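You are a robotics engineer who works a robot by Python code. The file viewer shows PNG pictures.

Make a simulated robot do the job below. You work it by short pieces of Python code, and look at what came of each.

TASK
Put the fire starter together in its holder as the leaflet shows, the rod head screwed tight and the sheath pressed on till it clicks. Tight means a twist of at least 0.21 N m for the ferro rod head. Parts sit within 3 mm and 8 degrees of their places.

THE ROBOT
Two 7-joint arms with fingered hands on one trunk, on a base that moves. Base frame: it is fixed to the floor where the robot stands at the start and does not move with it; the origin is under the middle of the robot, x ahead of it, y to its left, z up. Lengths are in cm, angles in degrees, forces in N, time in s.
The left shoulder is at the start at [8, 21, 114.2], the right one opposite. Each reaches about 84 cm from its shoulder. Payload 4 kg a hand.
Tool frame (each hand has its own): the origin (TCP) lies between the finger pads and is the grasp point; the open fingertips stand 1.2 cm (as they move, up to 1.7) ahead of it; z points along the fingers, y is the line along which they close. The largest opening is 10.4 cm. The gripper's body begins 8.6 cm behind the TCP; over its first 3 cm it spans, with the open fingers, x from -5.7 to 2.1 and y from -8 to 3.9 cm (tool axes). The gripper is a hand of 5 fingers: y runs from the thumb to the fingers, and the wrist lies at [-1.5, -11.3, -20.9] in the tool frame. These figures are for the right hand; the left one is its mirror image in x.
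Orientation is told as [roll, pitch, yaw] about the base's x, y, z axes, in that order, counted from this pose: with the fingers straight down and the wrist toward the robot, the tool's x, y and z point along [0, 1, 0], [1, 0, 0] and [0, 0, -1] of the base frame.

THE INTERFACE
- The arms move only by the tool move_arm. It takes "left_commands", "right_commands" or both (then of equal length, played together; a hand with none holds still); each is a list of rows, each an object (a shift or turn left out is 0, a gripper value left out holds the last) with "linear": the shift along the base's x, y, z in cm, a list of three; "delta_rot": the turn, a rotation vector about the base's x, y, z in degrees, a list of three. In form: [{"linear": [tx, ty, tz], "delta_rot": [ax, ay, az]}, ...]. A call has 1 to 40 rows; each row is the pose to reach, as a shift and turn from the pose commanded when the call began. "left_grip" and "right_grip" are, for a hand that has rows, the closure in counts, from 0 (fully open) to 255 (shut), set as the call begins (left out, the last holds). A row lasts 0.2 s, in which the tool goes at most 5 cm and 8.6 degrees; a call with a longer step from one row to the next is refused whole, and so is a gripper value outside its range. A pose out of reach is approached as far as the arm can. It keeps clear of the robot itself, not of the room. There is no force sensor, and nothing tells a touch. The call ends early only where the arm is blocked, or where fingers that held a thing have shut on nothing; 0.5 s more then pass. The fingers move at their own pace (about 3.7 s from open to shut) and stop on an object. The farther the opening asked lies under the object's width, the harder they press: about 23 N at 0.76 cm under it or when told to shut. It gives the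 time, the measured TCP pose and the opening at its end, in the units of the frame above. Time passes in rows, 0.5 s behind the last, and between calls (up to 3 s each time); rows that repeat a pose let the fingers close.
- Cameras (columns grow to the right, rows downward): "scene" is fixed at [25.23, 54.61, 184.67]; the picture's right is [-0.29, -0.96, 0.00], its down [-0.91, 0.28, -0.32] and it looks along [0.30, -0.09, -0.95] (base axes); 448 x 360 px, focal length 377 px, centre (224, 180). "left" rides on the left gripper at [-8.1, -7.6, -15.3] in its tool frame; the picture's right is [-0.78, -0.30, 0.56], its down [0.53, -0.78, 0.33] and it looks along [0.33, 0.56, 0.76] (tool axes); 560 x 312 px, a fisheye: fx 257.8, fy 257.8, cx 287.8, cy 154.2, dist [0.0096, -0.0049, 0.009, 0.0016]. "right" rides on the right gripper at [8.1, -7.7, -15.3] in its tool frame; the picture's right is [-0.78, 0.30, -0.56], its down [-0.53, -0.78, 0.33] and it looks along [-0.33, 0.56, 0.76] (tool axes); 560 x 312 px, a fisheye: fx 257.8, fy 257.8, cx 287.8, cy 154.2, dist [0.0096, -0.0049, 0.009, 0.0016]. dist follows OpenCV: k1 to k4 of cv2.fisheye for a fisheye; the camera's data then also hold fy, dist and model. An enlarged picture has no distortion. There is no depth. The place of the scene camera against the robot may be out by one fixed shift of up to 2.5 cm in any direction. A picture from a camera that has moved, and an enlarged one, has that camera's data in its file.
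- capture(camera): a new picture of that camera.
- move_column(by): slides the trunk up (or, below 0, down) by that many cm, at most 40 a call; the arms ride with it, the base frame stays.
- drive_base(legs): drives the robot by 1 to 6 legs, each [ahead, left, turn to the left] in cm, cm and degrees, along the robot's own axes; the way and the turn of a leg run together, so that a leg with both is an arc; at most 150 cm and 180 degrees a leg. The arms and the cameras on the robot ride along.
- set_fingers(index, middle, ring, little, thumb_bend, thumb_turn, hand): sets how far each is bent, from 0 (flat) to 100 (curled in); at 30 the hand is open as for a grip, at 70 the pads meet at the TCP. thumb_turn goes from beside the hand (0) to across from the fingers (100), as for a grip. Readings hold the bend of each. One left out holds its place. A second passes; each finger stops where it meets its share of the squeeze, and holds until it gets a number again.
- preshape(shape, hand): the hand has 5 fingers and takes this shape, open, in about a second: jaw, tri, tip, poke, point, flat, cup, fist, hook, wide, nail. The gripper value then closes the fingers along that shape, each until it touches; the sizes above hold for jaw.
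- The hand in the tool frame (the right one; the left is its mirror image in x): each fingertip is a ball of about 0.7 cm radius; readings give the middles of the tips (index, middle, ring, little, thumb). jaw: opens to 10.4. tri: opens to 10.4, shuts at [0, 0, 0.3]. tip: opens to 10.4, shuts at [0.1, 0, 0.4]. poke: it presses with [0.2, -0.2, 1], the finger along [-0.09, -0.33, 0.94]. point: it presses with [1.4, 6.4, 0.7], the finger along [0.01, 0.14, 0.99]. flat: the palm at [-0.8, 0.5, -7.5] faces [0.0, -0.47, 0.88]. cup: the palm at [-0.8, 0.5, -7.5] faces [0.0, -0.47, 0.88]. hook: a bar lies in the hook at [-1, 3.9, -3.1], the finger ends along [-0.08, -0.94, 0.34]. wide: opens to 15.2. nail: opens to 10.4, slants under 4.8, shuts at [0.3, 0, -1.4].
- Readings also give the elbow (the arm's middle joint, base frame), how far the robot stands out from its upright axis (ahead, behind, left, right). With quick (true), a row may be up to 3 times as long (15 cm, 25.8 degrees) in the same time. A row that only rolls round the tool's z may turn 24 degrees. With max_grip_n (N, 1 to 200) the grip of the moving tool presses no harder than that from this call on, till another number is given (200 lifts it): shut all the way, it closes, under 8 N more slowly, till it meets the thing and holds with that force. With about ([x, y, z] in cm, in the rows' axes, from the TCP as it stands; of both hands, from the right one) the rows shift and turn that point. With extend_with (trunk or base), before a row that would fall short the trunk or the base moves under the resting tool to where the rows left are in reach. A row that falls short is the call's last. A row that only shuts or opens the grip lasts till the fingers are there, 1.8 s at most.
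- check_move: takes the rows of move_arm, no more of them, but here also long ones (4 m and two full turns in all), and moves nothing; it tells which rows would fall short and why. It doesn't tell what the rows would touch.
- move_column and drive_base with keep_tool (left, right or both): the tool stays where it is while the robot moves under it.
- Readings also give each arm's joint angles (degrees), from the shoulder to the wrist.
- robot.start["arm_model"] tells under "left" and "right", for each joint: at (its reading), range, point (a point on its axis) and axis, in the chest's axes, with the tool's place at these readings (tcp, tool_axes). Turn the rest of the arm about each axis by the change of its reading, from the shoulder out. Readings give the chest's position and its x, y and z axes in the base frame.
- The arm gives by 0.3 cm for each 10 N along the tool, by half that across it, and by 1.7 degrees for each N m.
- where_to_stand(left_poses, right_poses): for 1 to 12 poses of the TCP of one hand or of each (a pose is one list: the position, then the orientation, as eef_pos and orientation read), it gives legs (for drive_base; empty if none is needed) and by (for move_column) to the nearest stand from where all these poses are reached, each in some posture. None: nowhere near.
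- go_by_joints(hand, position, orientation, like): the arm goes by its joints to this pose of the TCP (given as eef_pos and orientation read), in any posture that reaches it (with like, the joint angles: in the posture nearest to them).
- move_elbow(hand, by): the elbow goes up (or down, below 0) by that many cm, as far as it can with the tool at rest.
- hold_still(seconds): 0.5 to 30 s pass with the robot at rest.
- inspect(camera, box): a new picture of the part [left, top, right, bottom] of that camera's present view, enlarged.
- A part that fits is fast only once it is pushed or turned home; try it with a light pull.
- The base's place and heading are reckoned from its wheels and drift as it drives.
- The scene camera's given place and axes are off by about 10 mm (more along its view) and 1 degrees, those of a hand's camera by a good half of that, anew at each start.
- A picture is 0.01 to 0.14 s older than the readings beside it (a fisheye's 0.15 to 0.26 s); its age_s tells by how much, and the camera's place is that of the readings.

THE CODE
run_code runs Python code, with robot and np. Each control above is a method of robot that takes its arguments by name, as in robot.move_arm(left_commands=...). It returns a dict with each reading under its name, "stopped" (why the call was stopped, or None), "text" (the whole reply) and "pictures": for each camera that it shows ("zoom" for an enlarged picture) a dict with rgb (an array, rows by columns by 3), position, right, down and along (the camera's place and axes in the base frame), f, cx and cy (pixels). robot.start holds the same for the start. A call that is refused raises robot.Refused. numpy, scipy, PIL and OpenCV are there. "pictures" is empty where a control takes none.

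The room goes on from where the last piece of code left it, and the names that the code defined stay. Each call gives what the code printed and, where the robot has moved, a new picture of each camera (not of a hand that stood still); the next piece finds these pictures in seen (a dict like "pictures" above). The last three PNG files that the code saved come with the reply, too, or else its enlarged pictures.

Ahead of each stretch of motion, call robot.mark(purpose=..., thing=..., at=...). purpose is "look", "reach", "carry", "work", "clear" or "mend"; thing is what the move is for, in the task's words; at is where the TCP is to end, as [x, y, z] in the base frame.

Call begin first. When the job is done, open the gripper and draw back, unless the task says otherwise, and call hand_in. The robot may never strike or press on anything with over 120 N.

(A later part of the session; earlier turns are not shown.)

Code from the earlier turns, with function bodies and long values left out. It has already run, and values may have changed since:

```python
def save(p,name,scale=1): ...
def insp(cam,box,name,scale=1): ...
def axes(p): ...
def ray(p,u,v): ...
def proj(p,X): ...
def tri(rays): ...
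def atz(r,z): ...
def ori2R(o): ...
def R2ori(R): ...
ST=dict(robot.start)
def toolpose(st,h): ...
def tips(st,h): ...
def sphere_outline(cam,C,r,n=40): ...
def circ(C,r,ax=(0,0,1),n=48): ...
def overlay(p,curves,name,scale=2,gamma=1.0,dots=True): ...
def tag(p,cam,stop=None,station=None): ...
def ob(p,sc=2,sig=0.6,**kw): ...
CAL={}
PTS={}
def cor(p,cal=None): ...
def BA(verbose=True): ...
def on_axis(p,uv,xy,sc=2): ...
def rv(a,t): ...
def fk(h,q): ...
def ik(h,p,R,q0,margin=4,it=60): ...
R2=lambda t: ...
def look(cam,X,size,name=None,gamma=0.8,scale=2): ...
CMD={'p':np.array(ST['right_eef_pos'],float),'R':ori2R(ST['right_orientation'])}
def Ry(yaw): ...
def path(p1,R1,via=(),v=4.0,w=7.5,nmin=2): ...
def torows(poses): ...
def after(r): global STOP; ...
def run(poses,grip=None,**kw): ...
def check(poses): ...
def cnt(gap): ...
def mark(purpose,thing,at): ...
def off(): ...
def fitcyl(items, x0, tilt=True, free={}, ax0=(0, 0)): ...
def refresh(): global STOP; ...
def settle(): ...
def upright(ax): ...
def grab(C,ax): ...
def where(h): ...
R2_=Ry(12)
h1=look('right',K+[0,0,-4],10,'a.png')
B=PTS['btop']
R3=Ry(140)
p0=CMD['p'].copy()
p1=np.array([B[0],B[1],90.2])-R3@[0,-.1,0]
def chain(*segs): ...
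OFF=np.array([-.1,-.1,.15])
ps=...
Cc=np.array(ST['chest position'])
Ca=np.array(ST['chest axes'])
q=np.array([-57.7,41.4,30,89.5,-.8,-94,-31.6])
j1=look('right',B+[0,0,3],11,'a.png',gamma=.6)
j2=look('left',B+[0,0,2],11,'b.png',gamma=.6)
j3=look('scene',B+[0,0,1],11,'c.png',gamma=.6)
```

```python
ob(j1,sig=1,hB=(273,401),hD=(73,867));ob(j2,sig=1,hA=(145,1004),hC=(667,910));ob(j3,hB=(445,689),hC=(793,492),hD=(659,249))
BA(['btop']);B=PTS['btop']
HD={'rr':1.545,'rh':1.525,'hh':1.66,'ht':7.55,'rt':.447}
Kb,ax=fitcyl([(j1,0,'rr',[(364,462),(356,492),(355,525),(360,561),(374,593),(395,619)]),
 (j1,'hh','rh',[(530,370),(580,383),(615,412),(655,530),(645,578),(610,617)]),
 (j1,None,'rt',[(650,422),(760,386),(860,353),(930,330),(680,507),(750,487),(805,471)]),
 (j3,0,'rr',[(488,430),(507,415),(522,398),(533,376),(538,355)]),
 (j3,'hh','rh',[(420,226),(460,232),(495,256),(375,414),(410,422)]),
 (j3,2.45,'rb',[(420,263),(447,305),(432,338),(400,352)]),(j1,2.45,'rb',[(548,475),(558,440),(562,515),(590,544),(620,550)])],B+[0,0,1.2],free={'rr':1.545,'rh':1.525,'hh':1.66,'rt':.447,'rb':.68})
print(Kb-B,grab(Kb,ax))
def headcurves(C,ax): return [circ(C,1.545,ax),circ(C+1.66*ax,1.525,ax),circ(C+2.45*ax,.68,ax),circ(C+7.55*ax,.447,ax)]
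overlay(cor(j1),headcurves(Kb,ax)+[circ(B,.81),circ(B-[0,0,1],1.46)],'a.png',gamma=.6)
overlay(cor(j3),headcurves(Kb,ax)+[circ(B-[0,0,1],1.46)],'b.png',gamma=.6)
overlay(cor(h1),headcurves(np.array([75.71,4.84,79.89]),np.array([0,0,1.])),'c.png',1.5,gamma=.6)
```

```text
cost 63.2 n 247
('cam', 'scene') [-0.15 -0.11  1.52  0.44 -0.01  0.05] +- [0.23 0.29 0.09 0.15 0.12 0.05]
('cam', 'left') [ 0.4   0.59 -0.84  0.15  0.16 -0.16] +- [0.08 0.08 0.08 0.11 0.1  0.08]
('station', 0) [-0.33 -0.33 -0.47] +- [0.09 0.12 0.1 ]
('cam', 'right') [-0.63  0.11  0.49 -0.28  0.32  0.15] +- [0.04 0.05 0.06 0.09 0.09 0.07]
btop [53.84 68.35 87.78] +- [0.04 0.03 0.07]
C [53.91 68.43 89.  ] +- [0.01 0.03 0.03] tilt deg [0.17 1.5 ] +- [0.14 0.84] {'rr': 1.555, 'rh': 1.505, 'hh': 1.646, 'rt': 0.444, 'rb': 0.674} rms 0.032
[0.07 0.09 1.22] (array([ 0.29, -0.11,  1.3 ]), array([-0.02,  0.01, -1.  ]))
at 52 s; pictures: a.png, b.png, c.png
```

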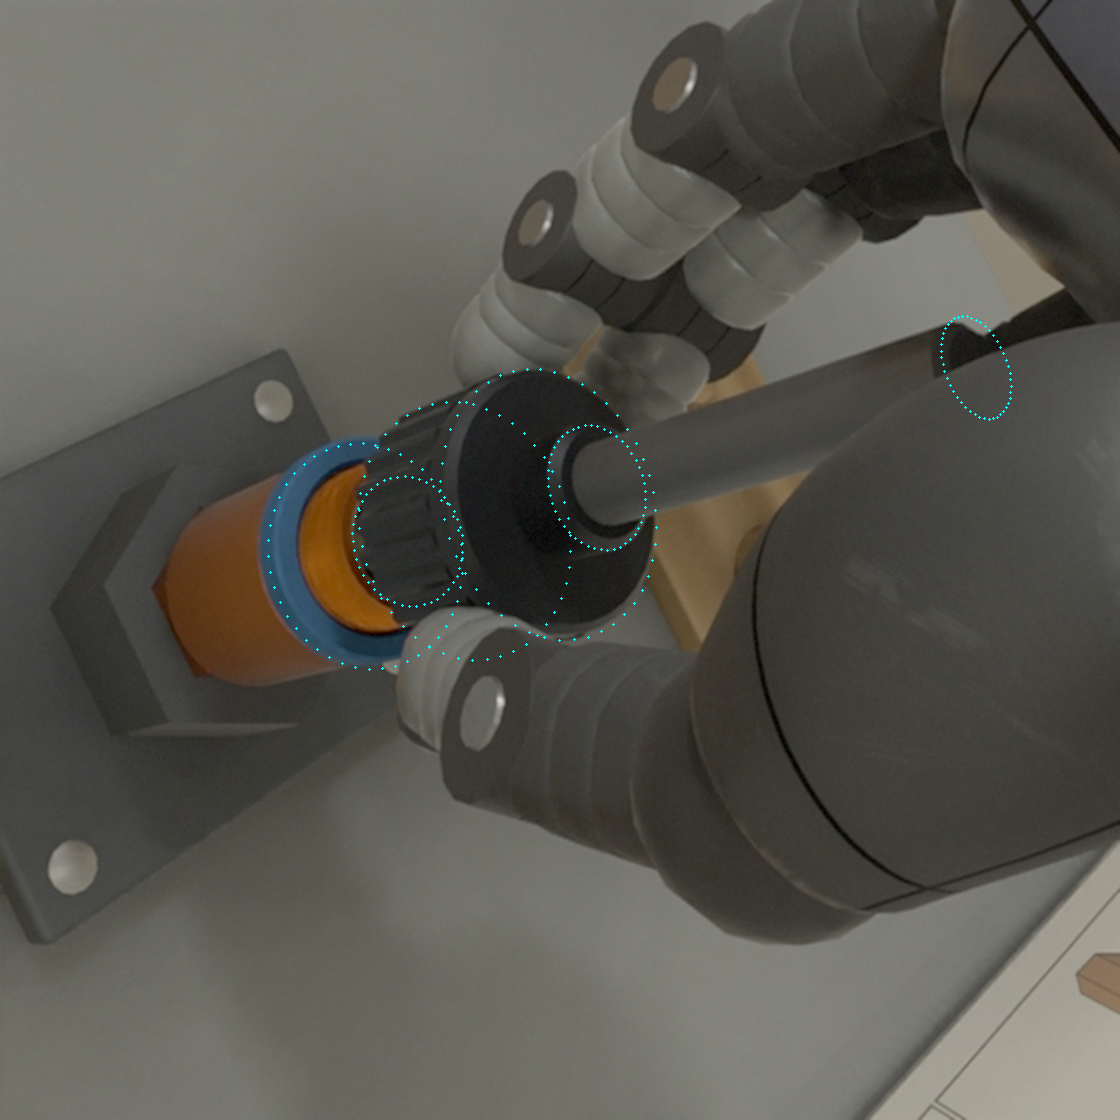

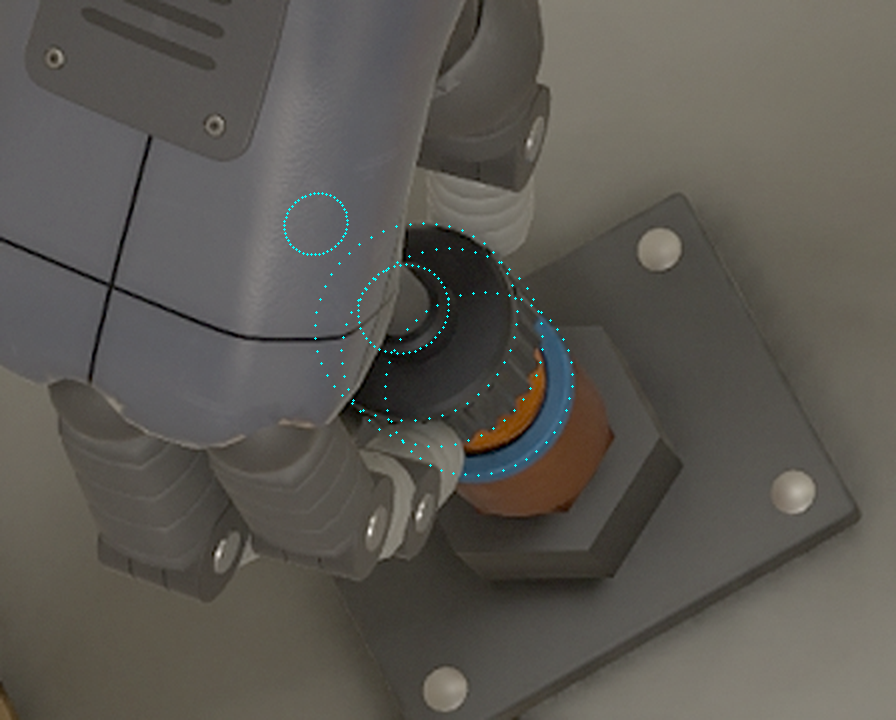

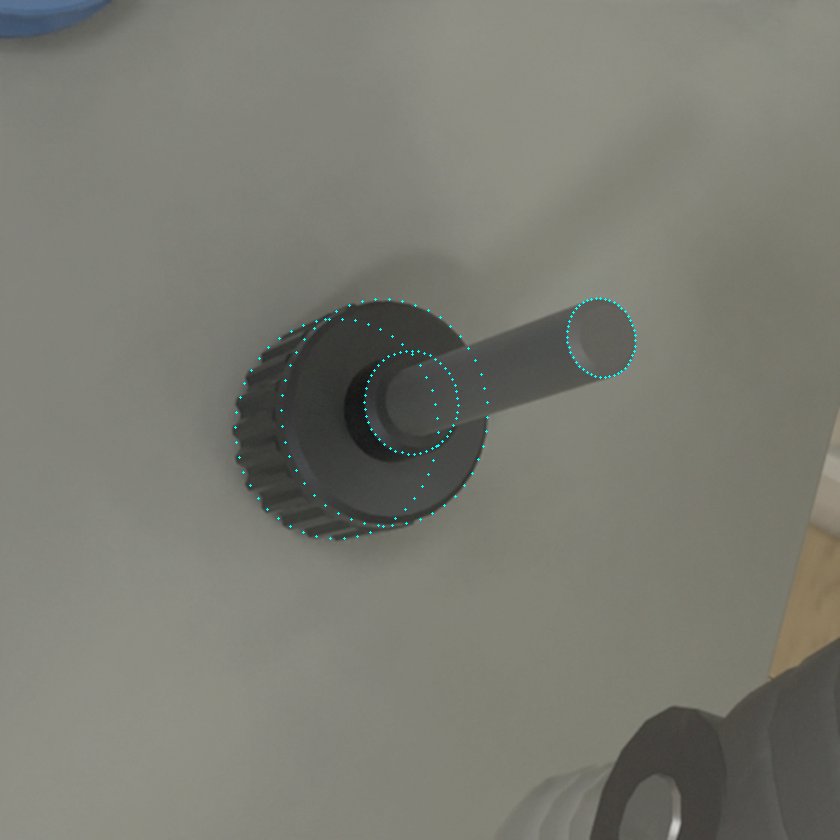

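```python
print(CAL[('stop','right',j1['stop'])])
j4=look('right',B+[0,0,1],6.5,None)
j5=look('scene',B+[0,0,1],8,None)
tr=tips(ST,'right')
overlay(cor(j4),[],'a.png',gamma=.55)
overlay(cor(j4),headcurves(Kb,ax)+[circ(B,.81),circ(B-[0,0,1.05],1.46),circ(B-[0,0,1.4],1.46)]+[sphere_outline(cor(j4),tr[i],.7) for i in (0,1,4)],'b.png',gamma=.55)
```

```text
[ 0.04 -0.   -0.   -0.01 -0.13 -0.05]
at 52 s; pictures: a.png, b.png
```

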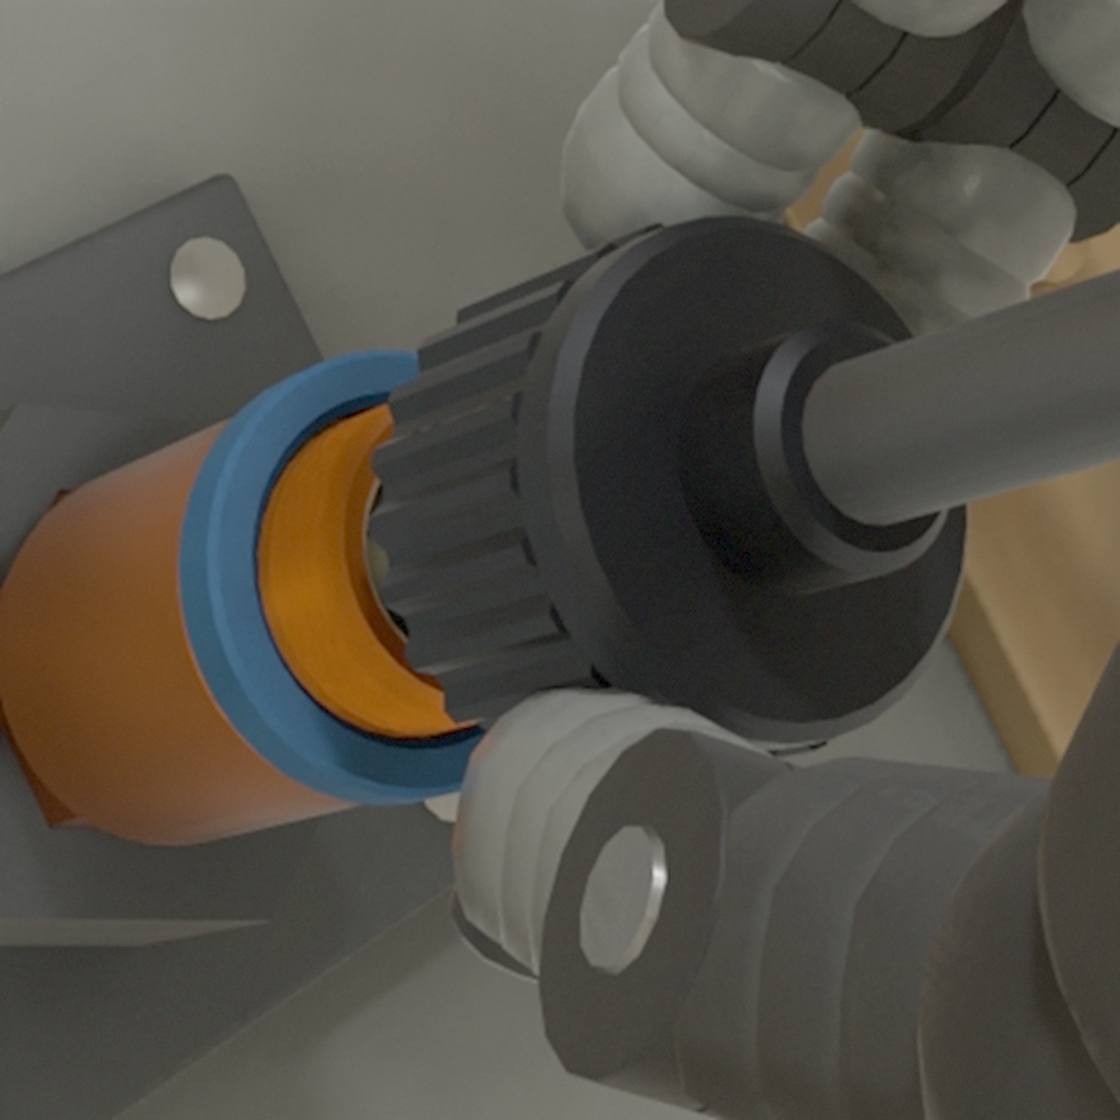

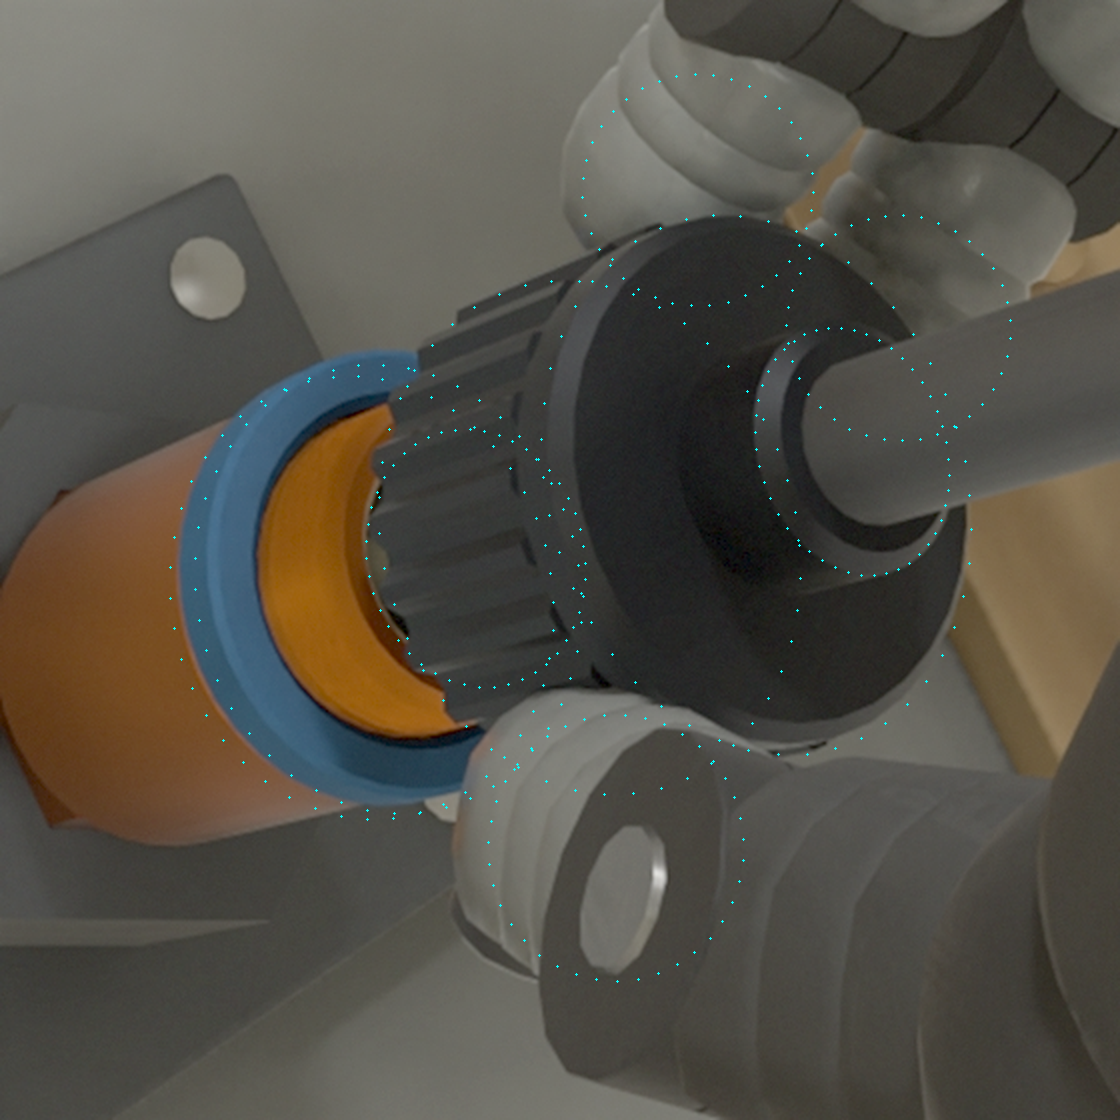

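```python
H=grab(Kb,ax);p0=CMD['p'].copy()
mark('carry','ferro rod head',p0+[-.07,-.09,-1.7])
r=run([(p0+[-.07,-.09,-z],R3) for z in (.3,.65,.95,1.2,1.4,1.55,1.7)]);settle()
c,a=where(H);print(c-B,np.degrees(a[:2]))
k1=look('right',B+[0,0,2.5],10,None);k3=look('scene',B+[0,0,1],9,None)
overlay(cor(k1),headcurves(c,a),'a.png',gamma=.55);overlay(cor(k3),headcurves(c,a),'b.png',gamma=.55)
```

```text
stop 47 t 53.4 stopped None 
 pos [53.82, 68.43, 88.89] [-0.1, 0.1, 140.2] cmd [53.87 68.44 88.35] [  0.   0. 140.] gap 2.29 
 tips [[0.87, 1.73, 0.38], [-0.81, 1.72, 0.32], [-2.47, -0.5, -6.6], [-3.76, -0.56, -7.02], [0.02, -2.18, 0.34]] bend [63.0, 63.0, 100.0, 100.0, 60.0, 100.0] 
 q [-8.5, 67.4, -54.5, 56.1, 86.1, -92.0, -70.6] chest [14.16, 46.34, 114.27] left [34.03, 95.03, 104.95]
stop 48 t 53.9 stopped None 
 pos [53.82, 68.43, 88.89] [-0.1, 0.1, 140.2] cmd [53.87 68.44 88.35] [  0.   0. 140.] gap 2.29 
 tips [[0.87, 1.73, 0.38], [-0.81, 1.72, 0.32], [-2.47, -0.5, -6.6], [-3.76, -0.56, -7.02], [0.02, -2.18, 0.34]] bend [63.0, 63.0, 100.0, 100.0, 60.0, 100.0] 
 q [-8.5, 67.4, -54.5, 56.1, 86.1, -92.0, -70.6] chest [14.15, 46.34, 114.27] left [34.03, 95.03, 104.94]
[-0.11 -0.21 -0.19] [0.1  1.43]
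at 54 s; pictures: scene, right, a.png, b.png
```

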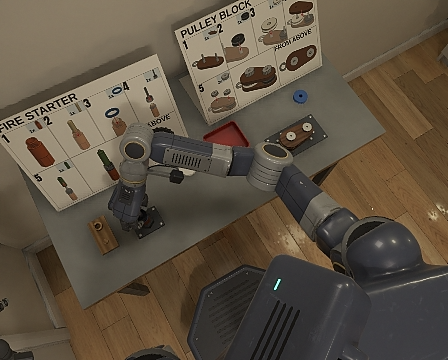

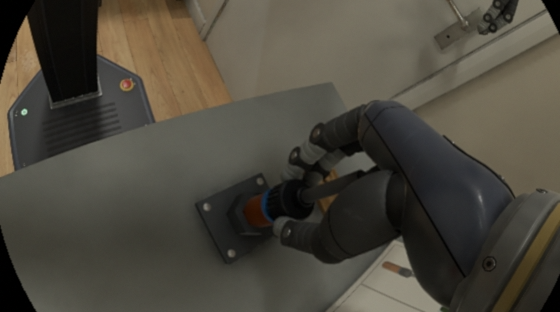

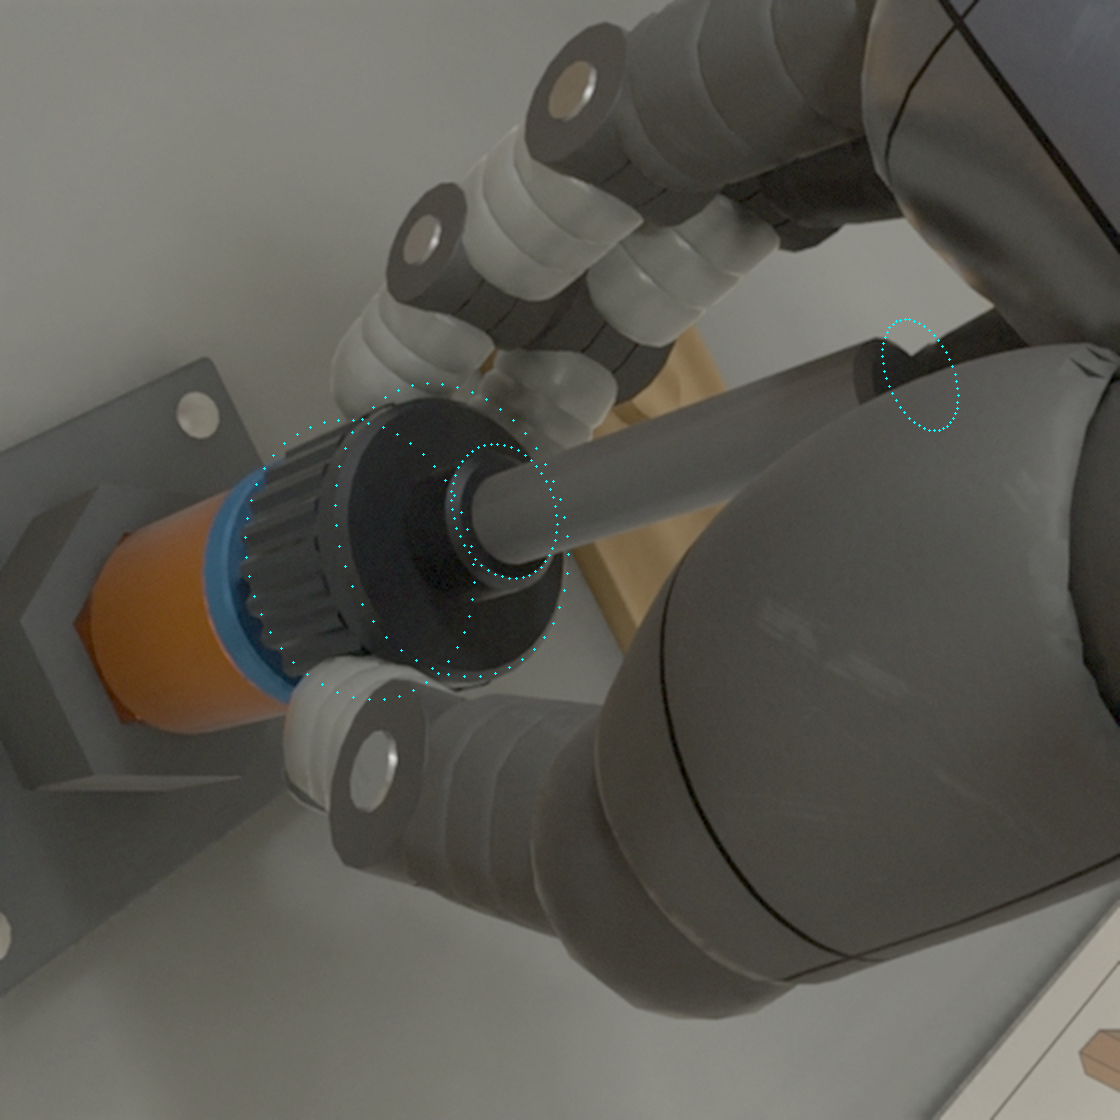

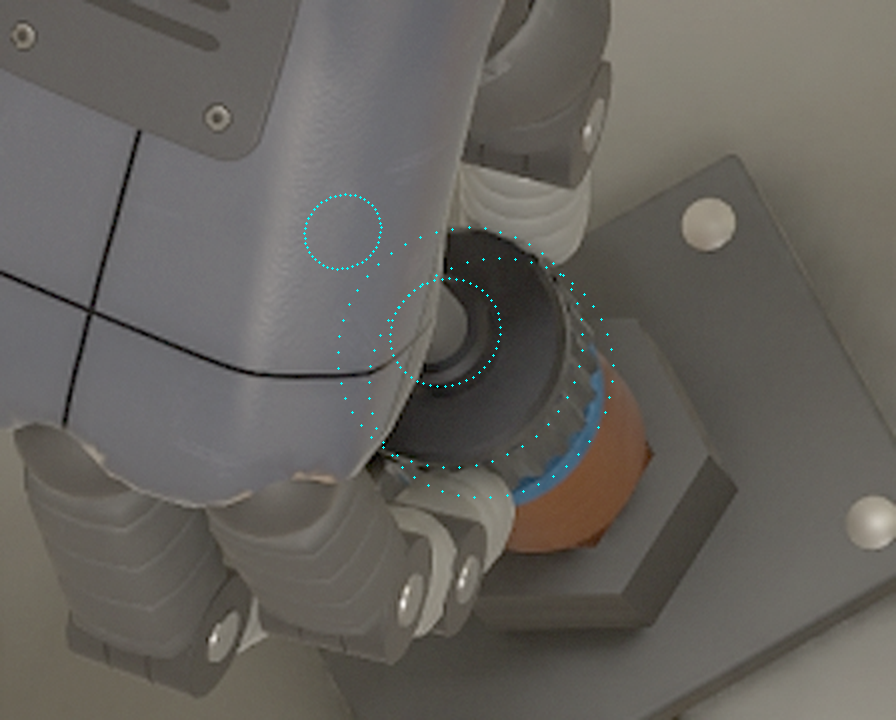

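```python
ob(k1,sig=1,hB=(198,415));BA(['btop']);B=PTS['btop']
Kb,ax=fitcyl([(k1,0,1.545,[(251,500),(241,533),(240,569),(246,607),(261,641),(283,671)]),
 (k1,1.66,1.52,[(430,398),(480,411),(520,443),(563,570),(552,620),(515,662)]),
 (k1,None,.445,[(570,450),(680,410),(780,372),(850,346),(600,539),(680,515),(725,502)]),
 (k1,7.52,.445,[(853,370),(866,341)]),
 (k3,0,1.545,[(529,483),(553,471),(572,453),(586,432),(595,405),(598,378)]),
 (k3,1.66,1.52,[(460,228),(500,234),(535,257),(410,457),(450,466)]),
 (k3,2.45,.68,[(450,276),(490,325),(470,364),(440,374)]),(k1,2.45,.68,[(445,505),(456,470),(460,550),(490,582),(520,590)])],B+[0,0,-.2])
print(Kb-B,grab(Kb,ax))
```

```text
cost 67.0 n 249
('cam', 'scene') [-0.12 -0.09  1.53  0.46 -0.02  0.07] +- [0.23 0.29 0.09 0.15 0.12 0.05]
('cam', 'left') [ 0.41  0.6  -0.81  0.18  0.16 -0.15] +- [0.08 0.08 0.08 0.11 0.1  0.08]
('station', 0) [-0.33 -0.34 -0.47] +- [0.09 0.12 0.1 ]
('cam', 'right') [-0.62  0.13  0.52 -0.28  0.35  0.17] +- [0.04 0.05 0.06 0.09 0.08 0.07]
btop [53.87 68.33 87.74] +- [0.03 0.03 0.07]
C [53.85 68.27 87.45] +- [0.01 0.01 0.01] tilt deg [-0.16  0.19] +- [0.12 0.2 ] {} rms 0.036
[-0.02 -0.06 -0.29] (array([ 0.11, -0.12,  1.44]), array([-0.,  0., -1.]))
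at 54 s; pictures: none, as the robot has not moved
```

```python
def OFFy(y): return np.array([np.interp(y,[72,140],[-.15,-.03]),np.interp(y,[72,140],[-.13,0]),0])
HC=np.array([.08,-.11,0])
def spose(y,z): 
    p=np.array([B[0],B[1],0])-Ry(y)@HC-OFFy(y);p[2]=z;return p,Ry(y)
def turn(y0,y1,z0,z1,w=8.2):
    n=int(np.ceil(abs(y1-y0)/w))+1
    wt=np.array([min(1,(i+1)/2,(n-i)/2) for i in range(n)]);f=np.cumsum(wt)/wt.sum()
    return [spose(y0+(y1-y0)*a,z0+(z1-z0)*a) for a in f]
ps=turn(140,-40,88.4,88.35)
mark('work','ferro rod head',ps[-1][0])
r=run(ps);settle()
def views(dz):
    global k1,k2,k3
    k1=look('right',B+[0,0,2.5],10,None);k2=look('left',B+[0,0,1],8,None)
    cs=headcurves(B+[0,0,dz],np.array([0,0,1.]))
    overlay(cor(k1),cs,'a.png',gamma=.55);overlay(cor(k2),cs,'b.png',gamma=.55)
views(-.4)
```

```text
stop 50 t 58.8 stopped None 
 pos [53.79, 68.44, 88.68] [0.3, -0.3, -39.7] cmd [54.05 68.33 88.35] [  0.   0. -40.] gap 2.17 
 tips [[0.87, 1.73, 0.38], [-0.92, 1.74, 0.39], [-2.47, -0.5, -6.6], [-3.76, -0.56, -7.02], [0.05, -2.08, 0.3]] bend [62.0, 62.0, 100.0, 100.0, 61.0, 100.0] 
 q [-27.9, 81.8, -86.2, 58.3, 54.0, -115.6, 132.1] chest [14.07, 46.29, 114.29] left [33.99, 95.03, 104.96]
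stop 51 t 59.4 stopped None 
 pos [53.79, 68.45, 88.68] [0.2, -0.3, -39.8] cmd [54.05 68.33 88.35] [  0.   0. -40.] gap 2.17 
 tips [[0.87, 1.73, 0.38], [-0.92, 1.74, 0.39], [-2.47, -0.5, -6.6], [-3.76, -0.56, -7.02], [0.05, -2.08, 0.3]] bend [62.0, 62.0, 100.0, 100.0, 61.0, 100.0] 
 q [-27.9, 81.8, -86.2, 58.2, 54.0, -115.6, 132.1] chest [14.09, 46.28, 114.28] left [34.01, 95.02, 104.96]
at 59 s; pictures: scene, right, a.png, b.png
```

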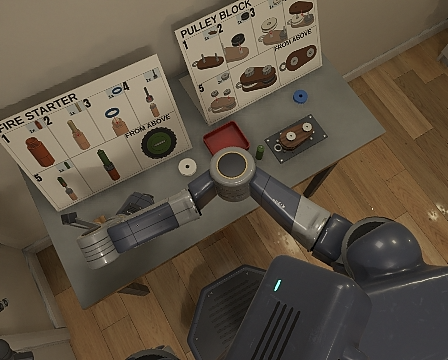

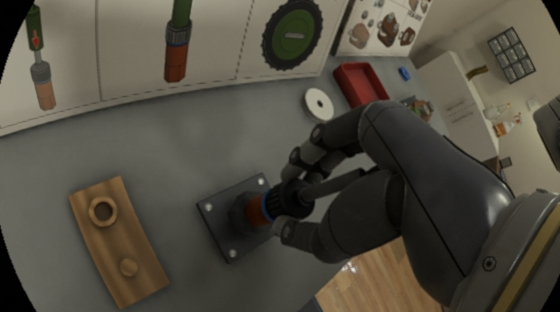

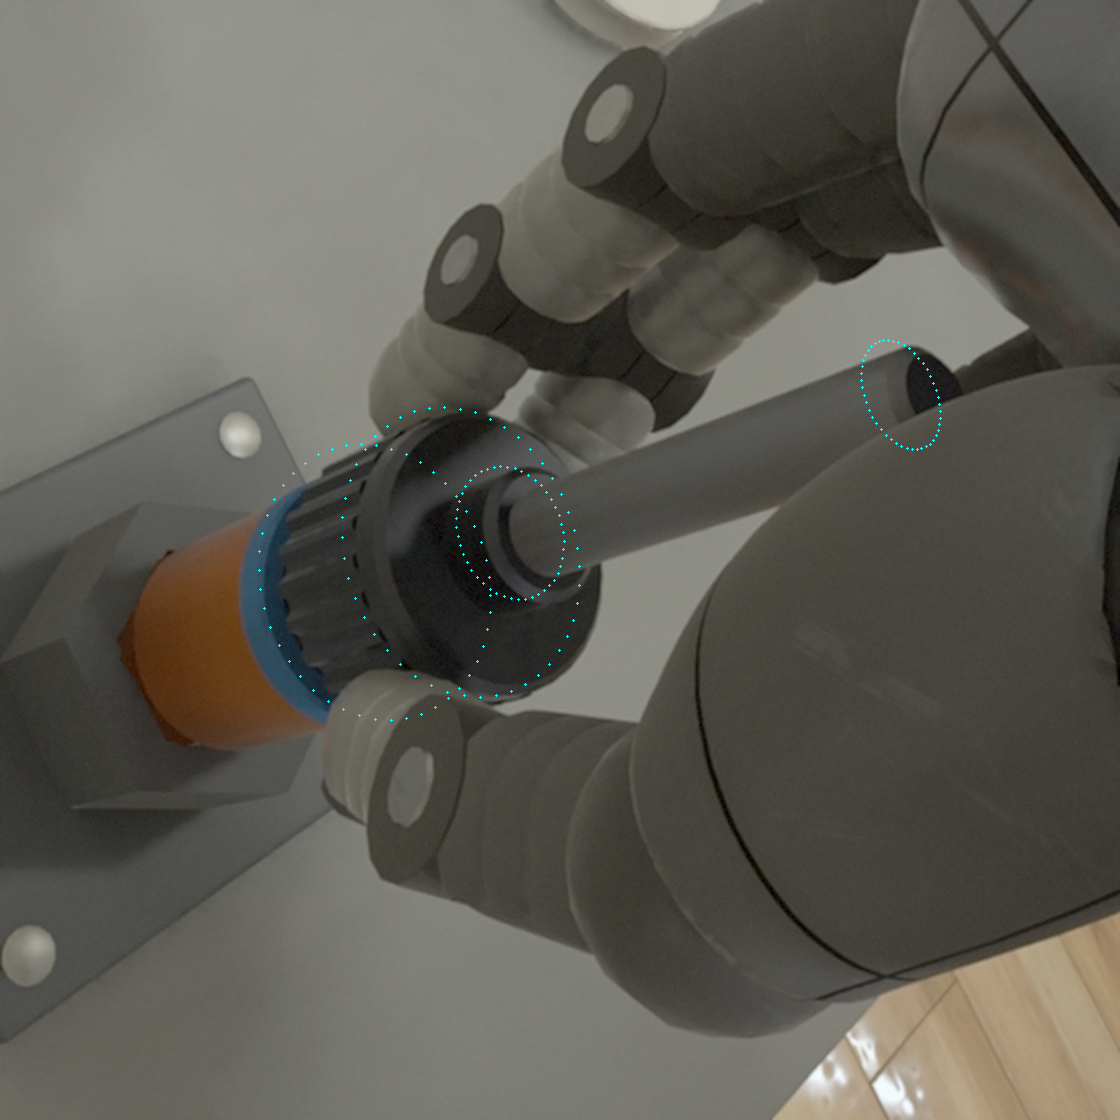

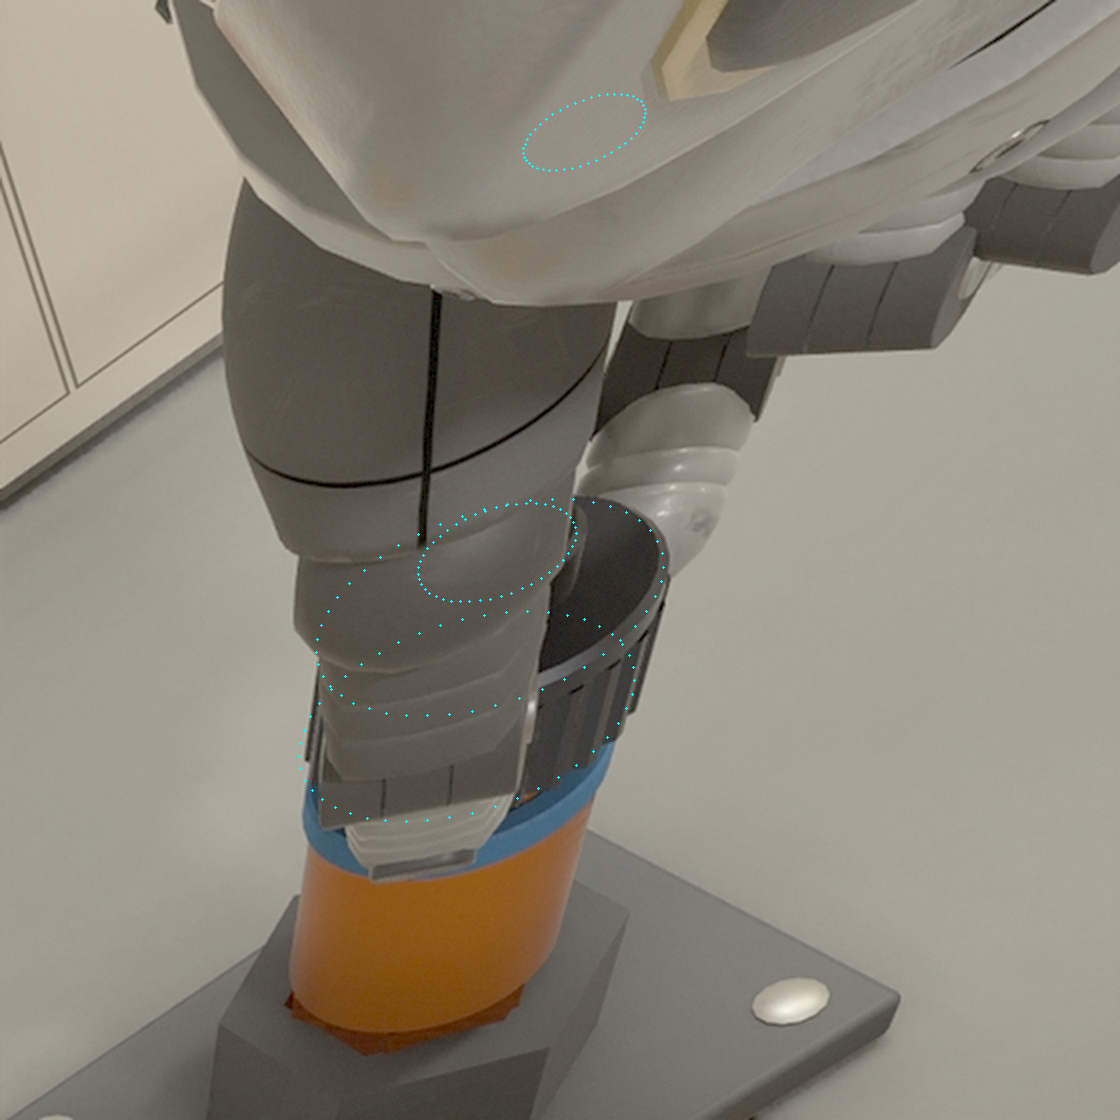

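```python
ob(k1,sig=1,hD=(240,435),hB=(29,955));ob(k2,sig=1,hC=(791,1001));BA(['btop']);B=PTS['btop']
Kb,ax=fitcyl([(k1,0,1.545,[(300,497),(284,527),(278,562),(279,598),(289,634),(307,665)]),
 (k1,1.66,1.52,[(470,412),(520,427),(556,456),(601,585),(590,633),(555,673)]),
 (k1,None,.445,[(600,462),(700,422),(800,385),(890,353),(620,557),(700,529),(780,501)]),
 (k1,7.52,.445,[(915,347),(945,364)]),
 (k2,0,1.545,[(305,762),(635,712),(615,742),(587,765),(555,788)]),
 (k2,1.66,1.52,[(590,496),(635,508),(662,535)]),
 (k1,2.45,.68,[(482,520),(493,485),(497,565),(527,596),(557,604)])],B+[0,0,-.3])
print(Kb-B,grab(Kb,ax),CAL[('stop','right',k1['stop'])])
```

```text
cost 73.6 n 255
('cam', 'scene') [-0.09 -0.12  1.55  0.43 -0.02  0.04] +- [0.23 0.29 0.09 0.15 0.12 0.05]
('cam', 'left') [ 0.41  0.59 -0.86  0.15  0.18 -0.18] +- [0.08 0.08 0.08 0.11 0.1  0.08]
('station', 0) [-0.31 -0.34 -0.47] +- [0.09 0.12 0.1 ]
('cam', 'right') [-0.63  0.12  0.47 -0.26  0.32  0.16] +- [0.04 0.05 0.06 0.09 0.08 0.07]
btop [53.82 68.31 87.79] +- [0.03 0.03 0.07]
C [53.82 68.3  87.44] +- [0.01 0.01 0.02] tilt deg [-0.1  -0.66] +- [0.11 0.25] {} rms 0.027
[ 0.   -0.01 -0.35] (array([-0.1 ,  0.11,  1.24]), array([-0.01,  0.01, -1.  ])) [ 0.01  0.04 -0.01  0.16 -0.05  0.01]
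at 59 s; pictures: none, as the robot has not moved
```

```python
PC=np.array([53.95,68.36,88.5])
mark('work','ferro rod head',PC)
def roll(y0,y1,w):
    n=int(np.ceil(abs(y1-y0)/w))+1
    wt=np.array([min(1,(i+1)/2,(n-i)/2) for i in range(n)]);f=np.cumsum(wt)/wt.sum()
    return [(CMD['p'].copy(),Ry(y0+(y1-y0)*a)) for a in f]
r=run([(CMD['p']+(PC-CMD['p'])*a,CMD['R']) for a in (.5,1,1)],grip=cnt(4.4))
r=run(roll(-40,150,20));settle()
views(-.35)
```

```text
stop 53 t 61.6 stopped None 
 pos [53.76, 68.18, 88.51] [0.2, -0.1, -39.7] cmd [53.95 68.36 88.5 ] [  0.   0. -40.] gap 4.39 
 tips [[0.84, 2.89, 0.48], [-0.84, 2.87, 0.4], [-2.49, -0.72, -5.5], [-3.63, -0.73, -6.17], [-0.04, -3.08, 0.35]] bend [53.0, 53.0, 95.0, 96.0, 52.0, 100.0] 
 q [-27.5, 83.8, -89.8, 59.0, 58.5, -114.0, 133.8] chest [14.15, 46.42, 114.23] left [34.03, 95.04, 104.96]
stop 54 t 64.5 stopped None 
 pos [53.81, 68.22, 88.6] [0.1, -0.2, 150.1] cmd [53.95 68.36 88.5 ] [  0.   0. 150.] gap 4.39 
 tips [[0.84, 2.89, 0.48], [-0.84, 2.87, 0.4], [-2.49, -0.72, -5.5], [-3.63, -0.73, -6.17], [-0.04, -3.08, 0.35]] bend [53.0, 53.0, 95.0, 96.0, 52.0, 100.0] 
 q [-7.3, 80.5, -81.2, 49.1, 113.9, -85.7, -83.7] chest [14.18, 46.31, 114.19] left [34.04, 95.0, 104.96]
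stop 55 t 65.0 stopped None 
 pos [53.8, 68.24, 88.58] [0.1, -0.1, 150.1] cmd [53.95 68.36 88.5 ] [  0.   0. 150.] gap 4.39 
 tips [[0.84, 2.89, 0.48], [-0.84, 2.87, 0.4], [-2.49, -0.72, -5.5], [-3.63, -0.73, -6.17], [-0.04, -3.08, 0.35]] bend [53.0, 53.0, 95.0, 96.0, 52.0, 100.0] 
 q [-7.3, 80.5, -81.2, 49.1, 113.8, -85.6, -83.6] chest [14.17, 46.33, 114.19] left [34.03, 95.04, 104.95]
at 65 s; pictures: scene, right, a.png, b.png
```

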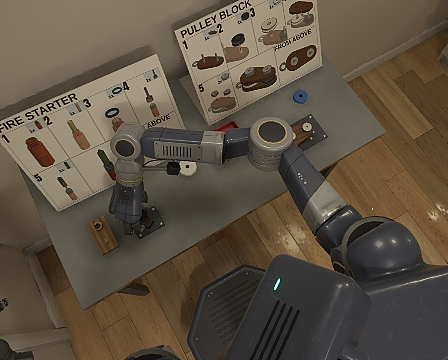

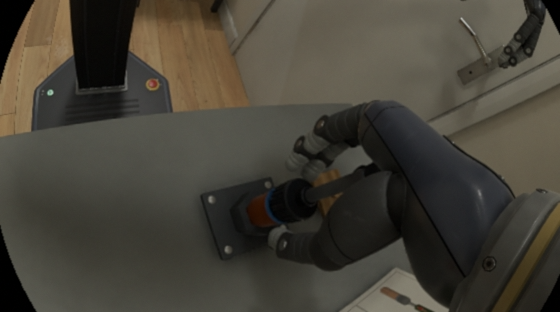

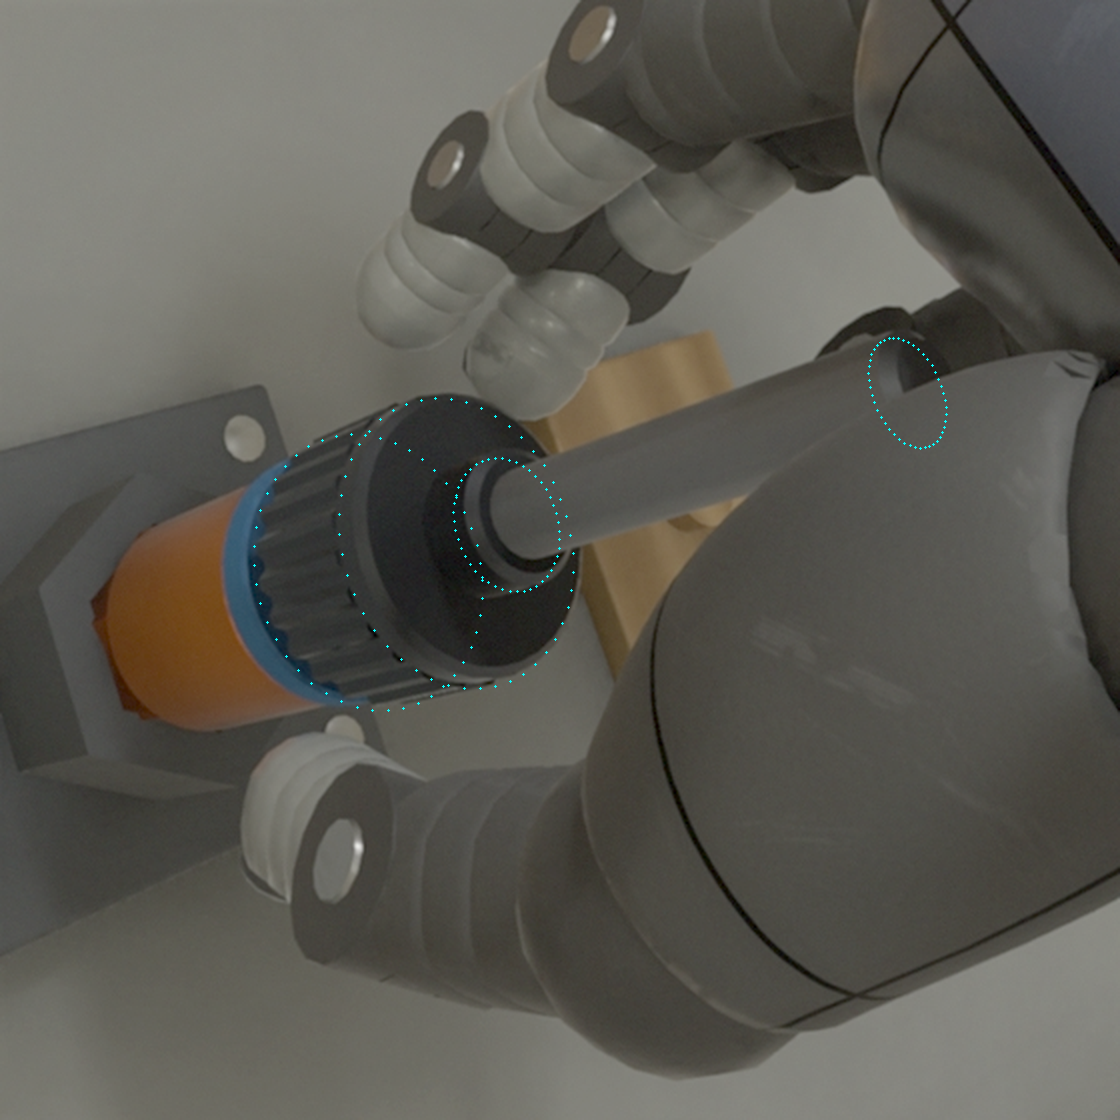

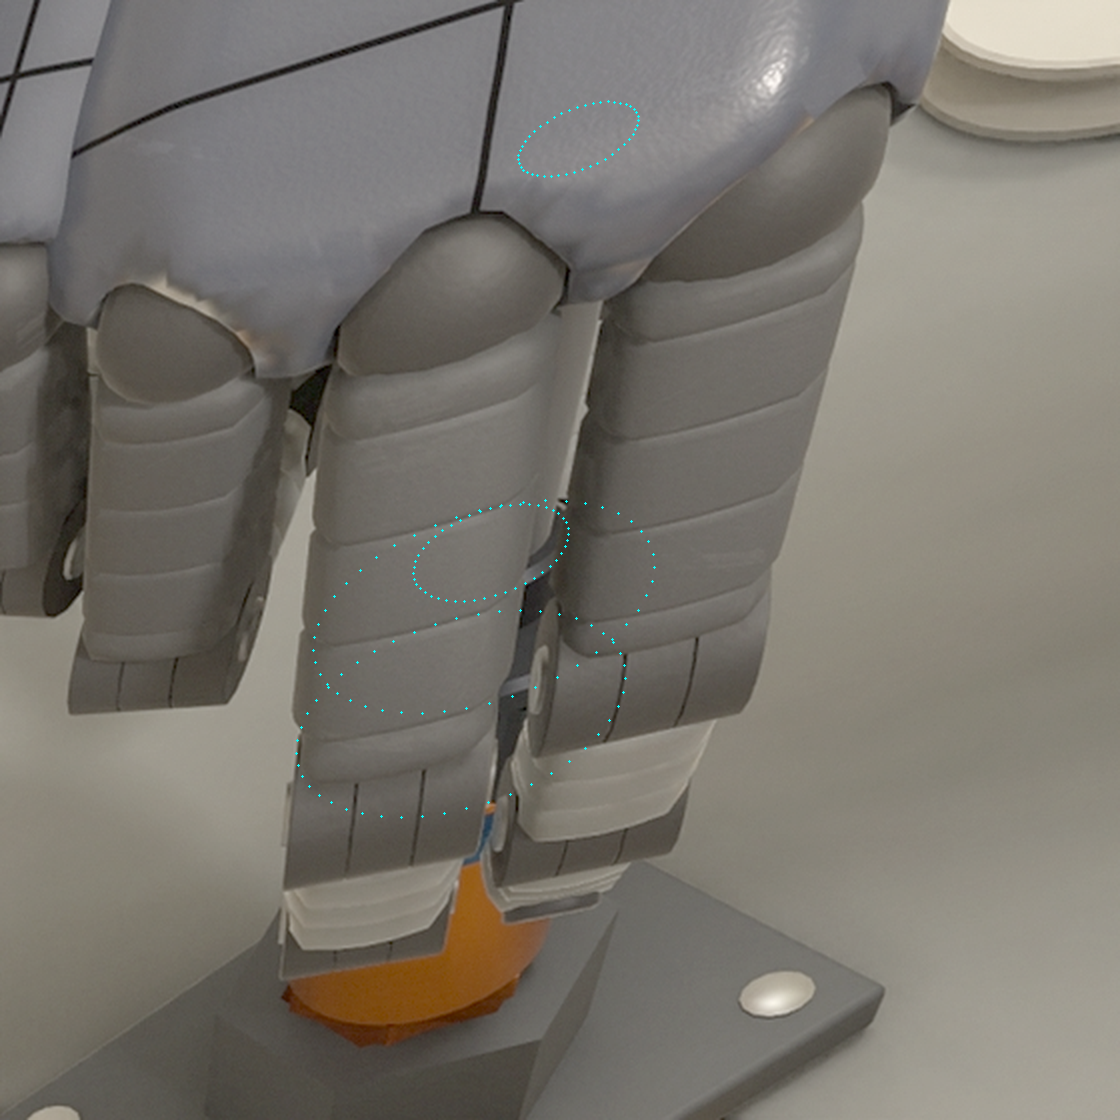

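```python
REF=[(k1,k2)]
def stroke(y0,y1,force,w=13,dz=-.15):
    r=run([(CMD['p'].copy(),CMD['R'])],grip=255,max_grip_n=force)
    r=run(roll(y0,y1,w))
    return r
r=stroke(150,-30,12);settle()
views(-.45)
```

```text
stop 57 t 66.5 stopped None 
 pos [53.66, 68.26, 88.6] [0.2, -0.2, 150.1] cmd [53.95 68.36 88.5 ] [  0.   0. 150.] gap 2.15 
 tips [[0.89, 1.58, 0.48], [-0.9, 1.78, 0.45], [-2.4, -0.73, -5.96], [-3.54, -0.78, -6.58], [0.07, -2.13, 0.29]] bend [62.0, 62.0, 98.0, 99.0, 59.0, 100.0] 
 q [-7.3, 80.4, -81.2, 49.2, 113.8, -85.6, -83.6] chest [14.14, 46.29, 114.28] left [34.0, 95.04, 104.96]
stop 58 t 70.0 stopped None 
 pos [53.87, 68.42, 88.48] [0.6, -0.1, -29.8] cmd [53.95 68.36 88.5 ] [  0.   0. -30.] gap 2.07 
 tips [[0.99, 1.56, 0.47], [-0.9, 1.78, 0.45], [-2.53, -0.41, -6.57], [-3.64, -0.47, -7.15], [0.09, -2.11, 0.36]] bend [62.0, 61.0, 100.0, 100.0, 60.0, 100.0] 
 q [-24.6, 87.1, -96.1, 65.6, 61.4, -107.5, 129.9] chest [14.29, 46.39, 114.41] left [34.08, 95.05, 104.91]
stop 59 t 70.6 stopped None 
 pos [53.9, 68.44, 88.47] [0.5, -0.1, -29.8] cmd [53.95 68.36 88.5 ] [  0.   0. -30.] gap 2.09 
 tips [[0.91, 1.53, 0.43], [-0.9, 1.78, 0.45], [-2.53, -0.41, -6.57], [-3.64, -0.47, -7.15], [0.09, -2.11, 0.36]] bend [62.0, 62.0, 100.0, 100.0, 60.0, 100.0] 
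 q [-24.6, 87.1, -96.1, 65.5, 61.4, -107.5, 129.9] chest [14.31, 46.4, 114.41] left [34.08, 95.08, 104.92]
at 71 s; pictures: scene, right, a.png, b.png
```

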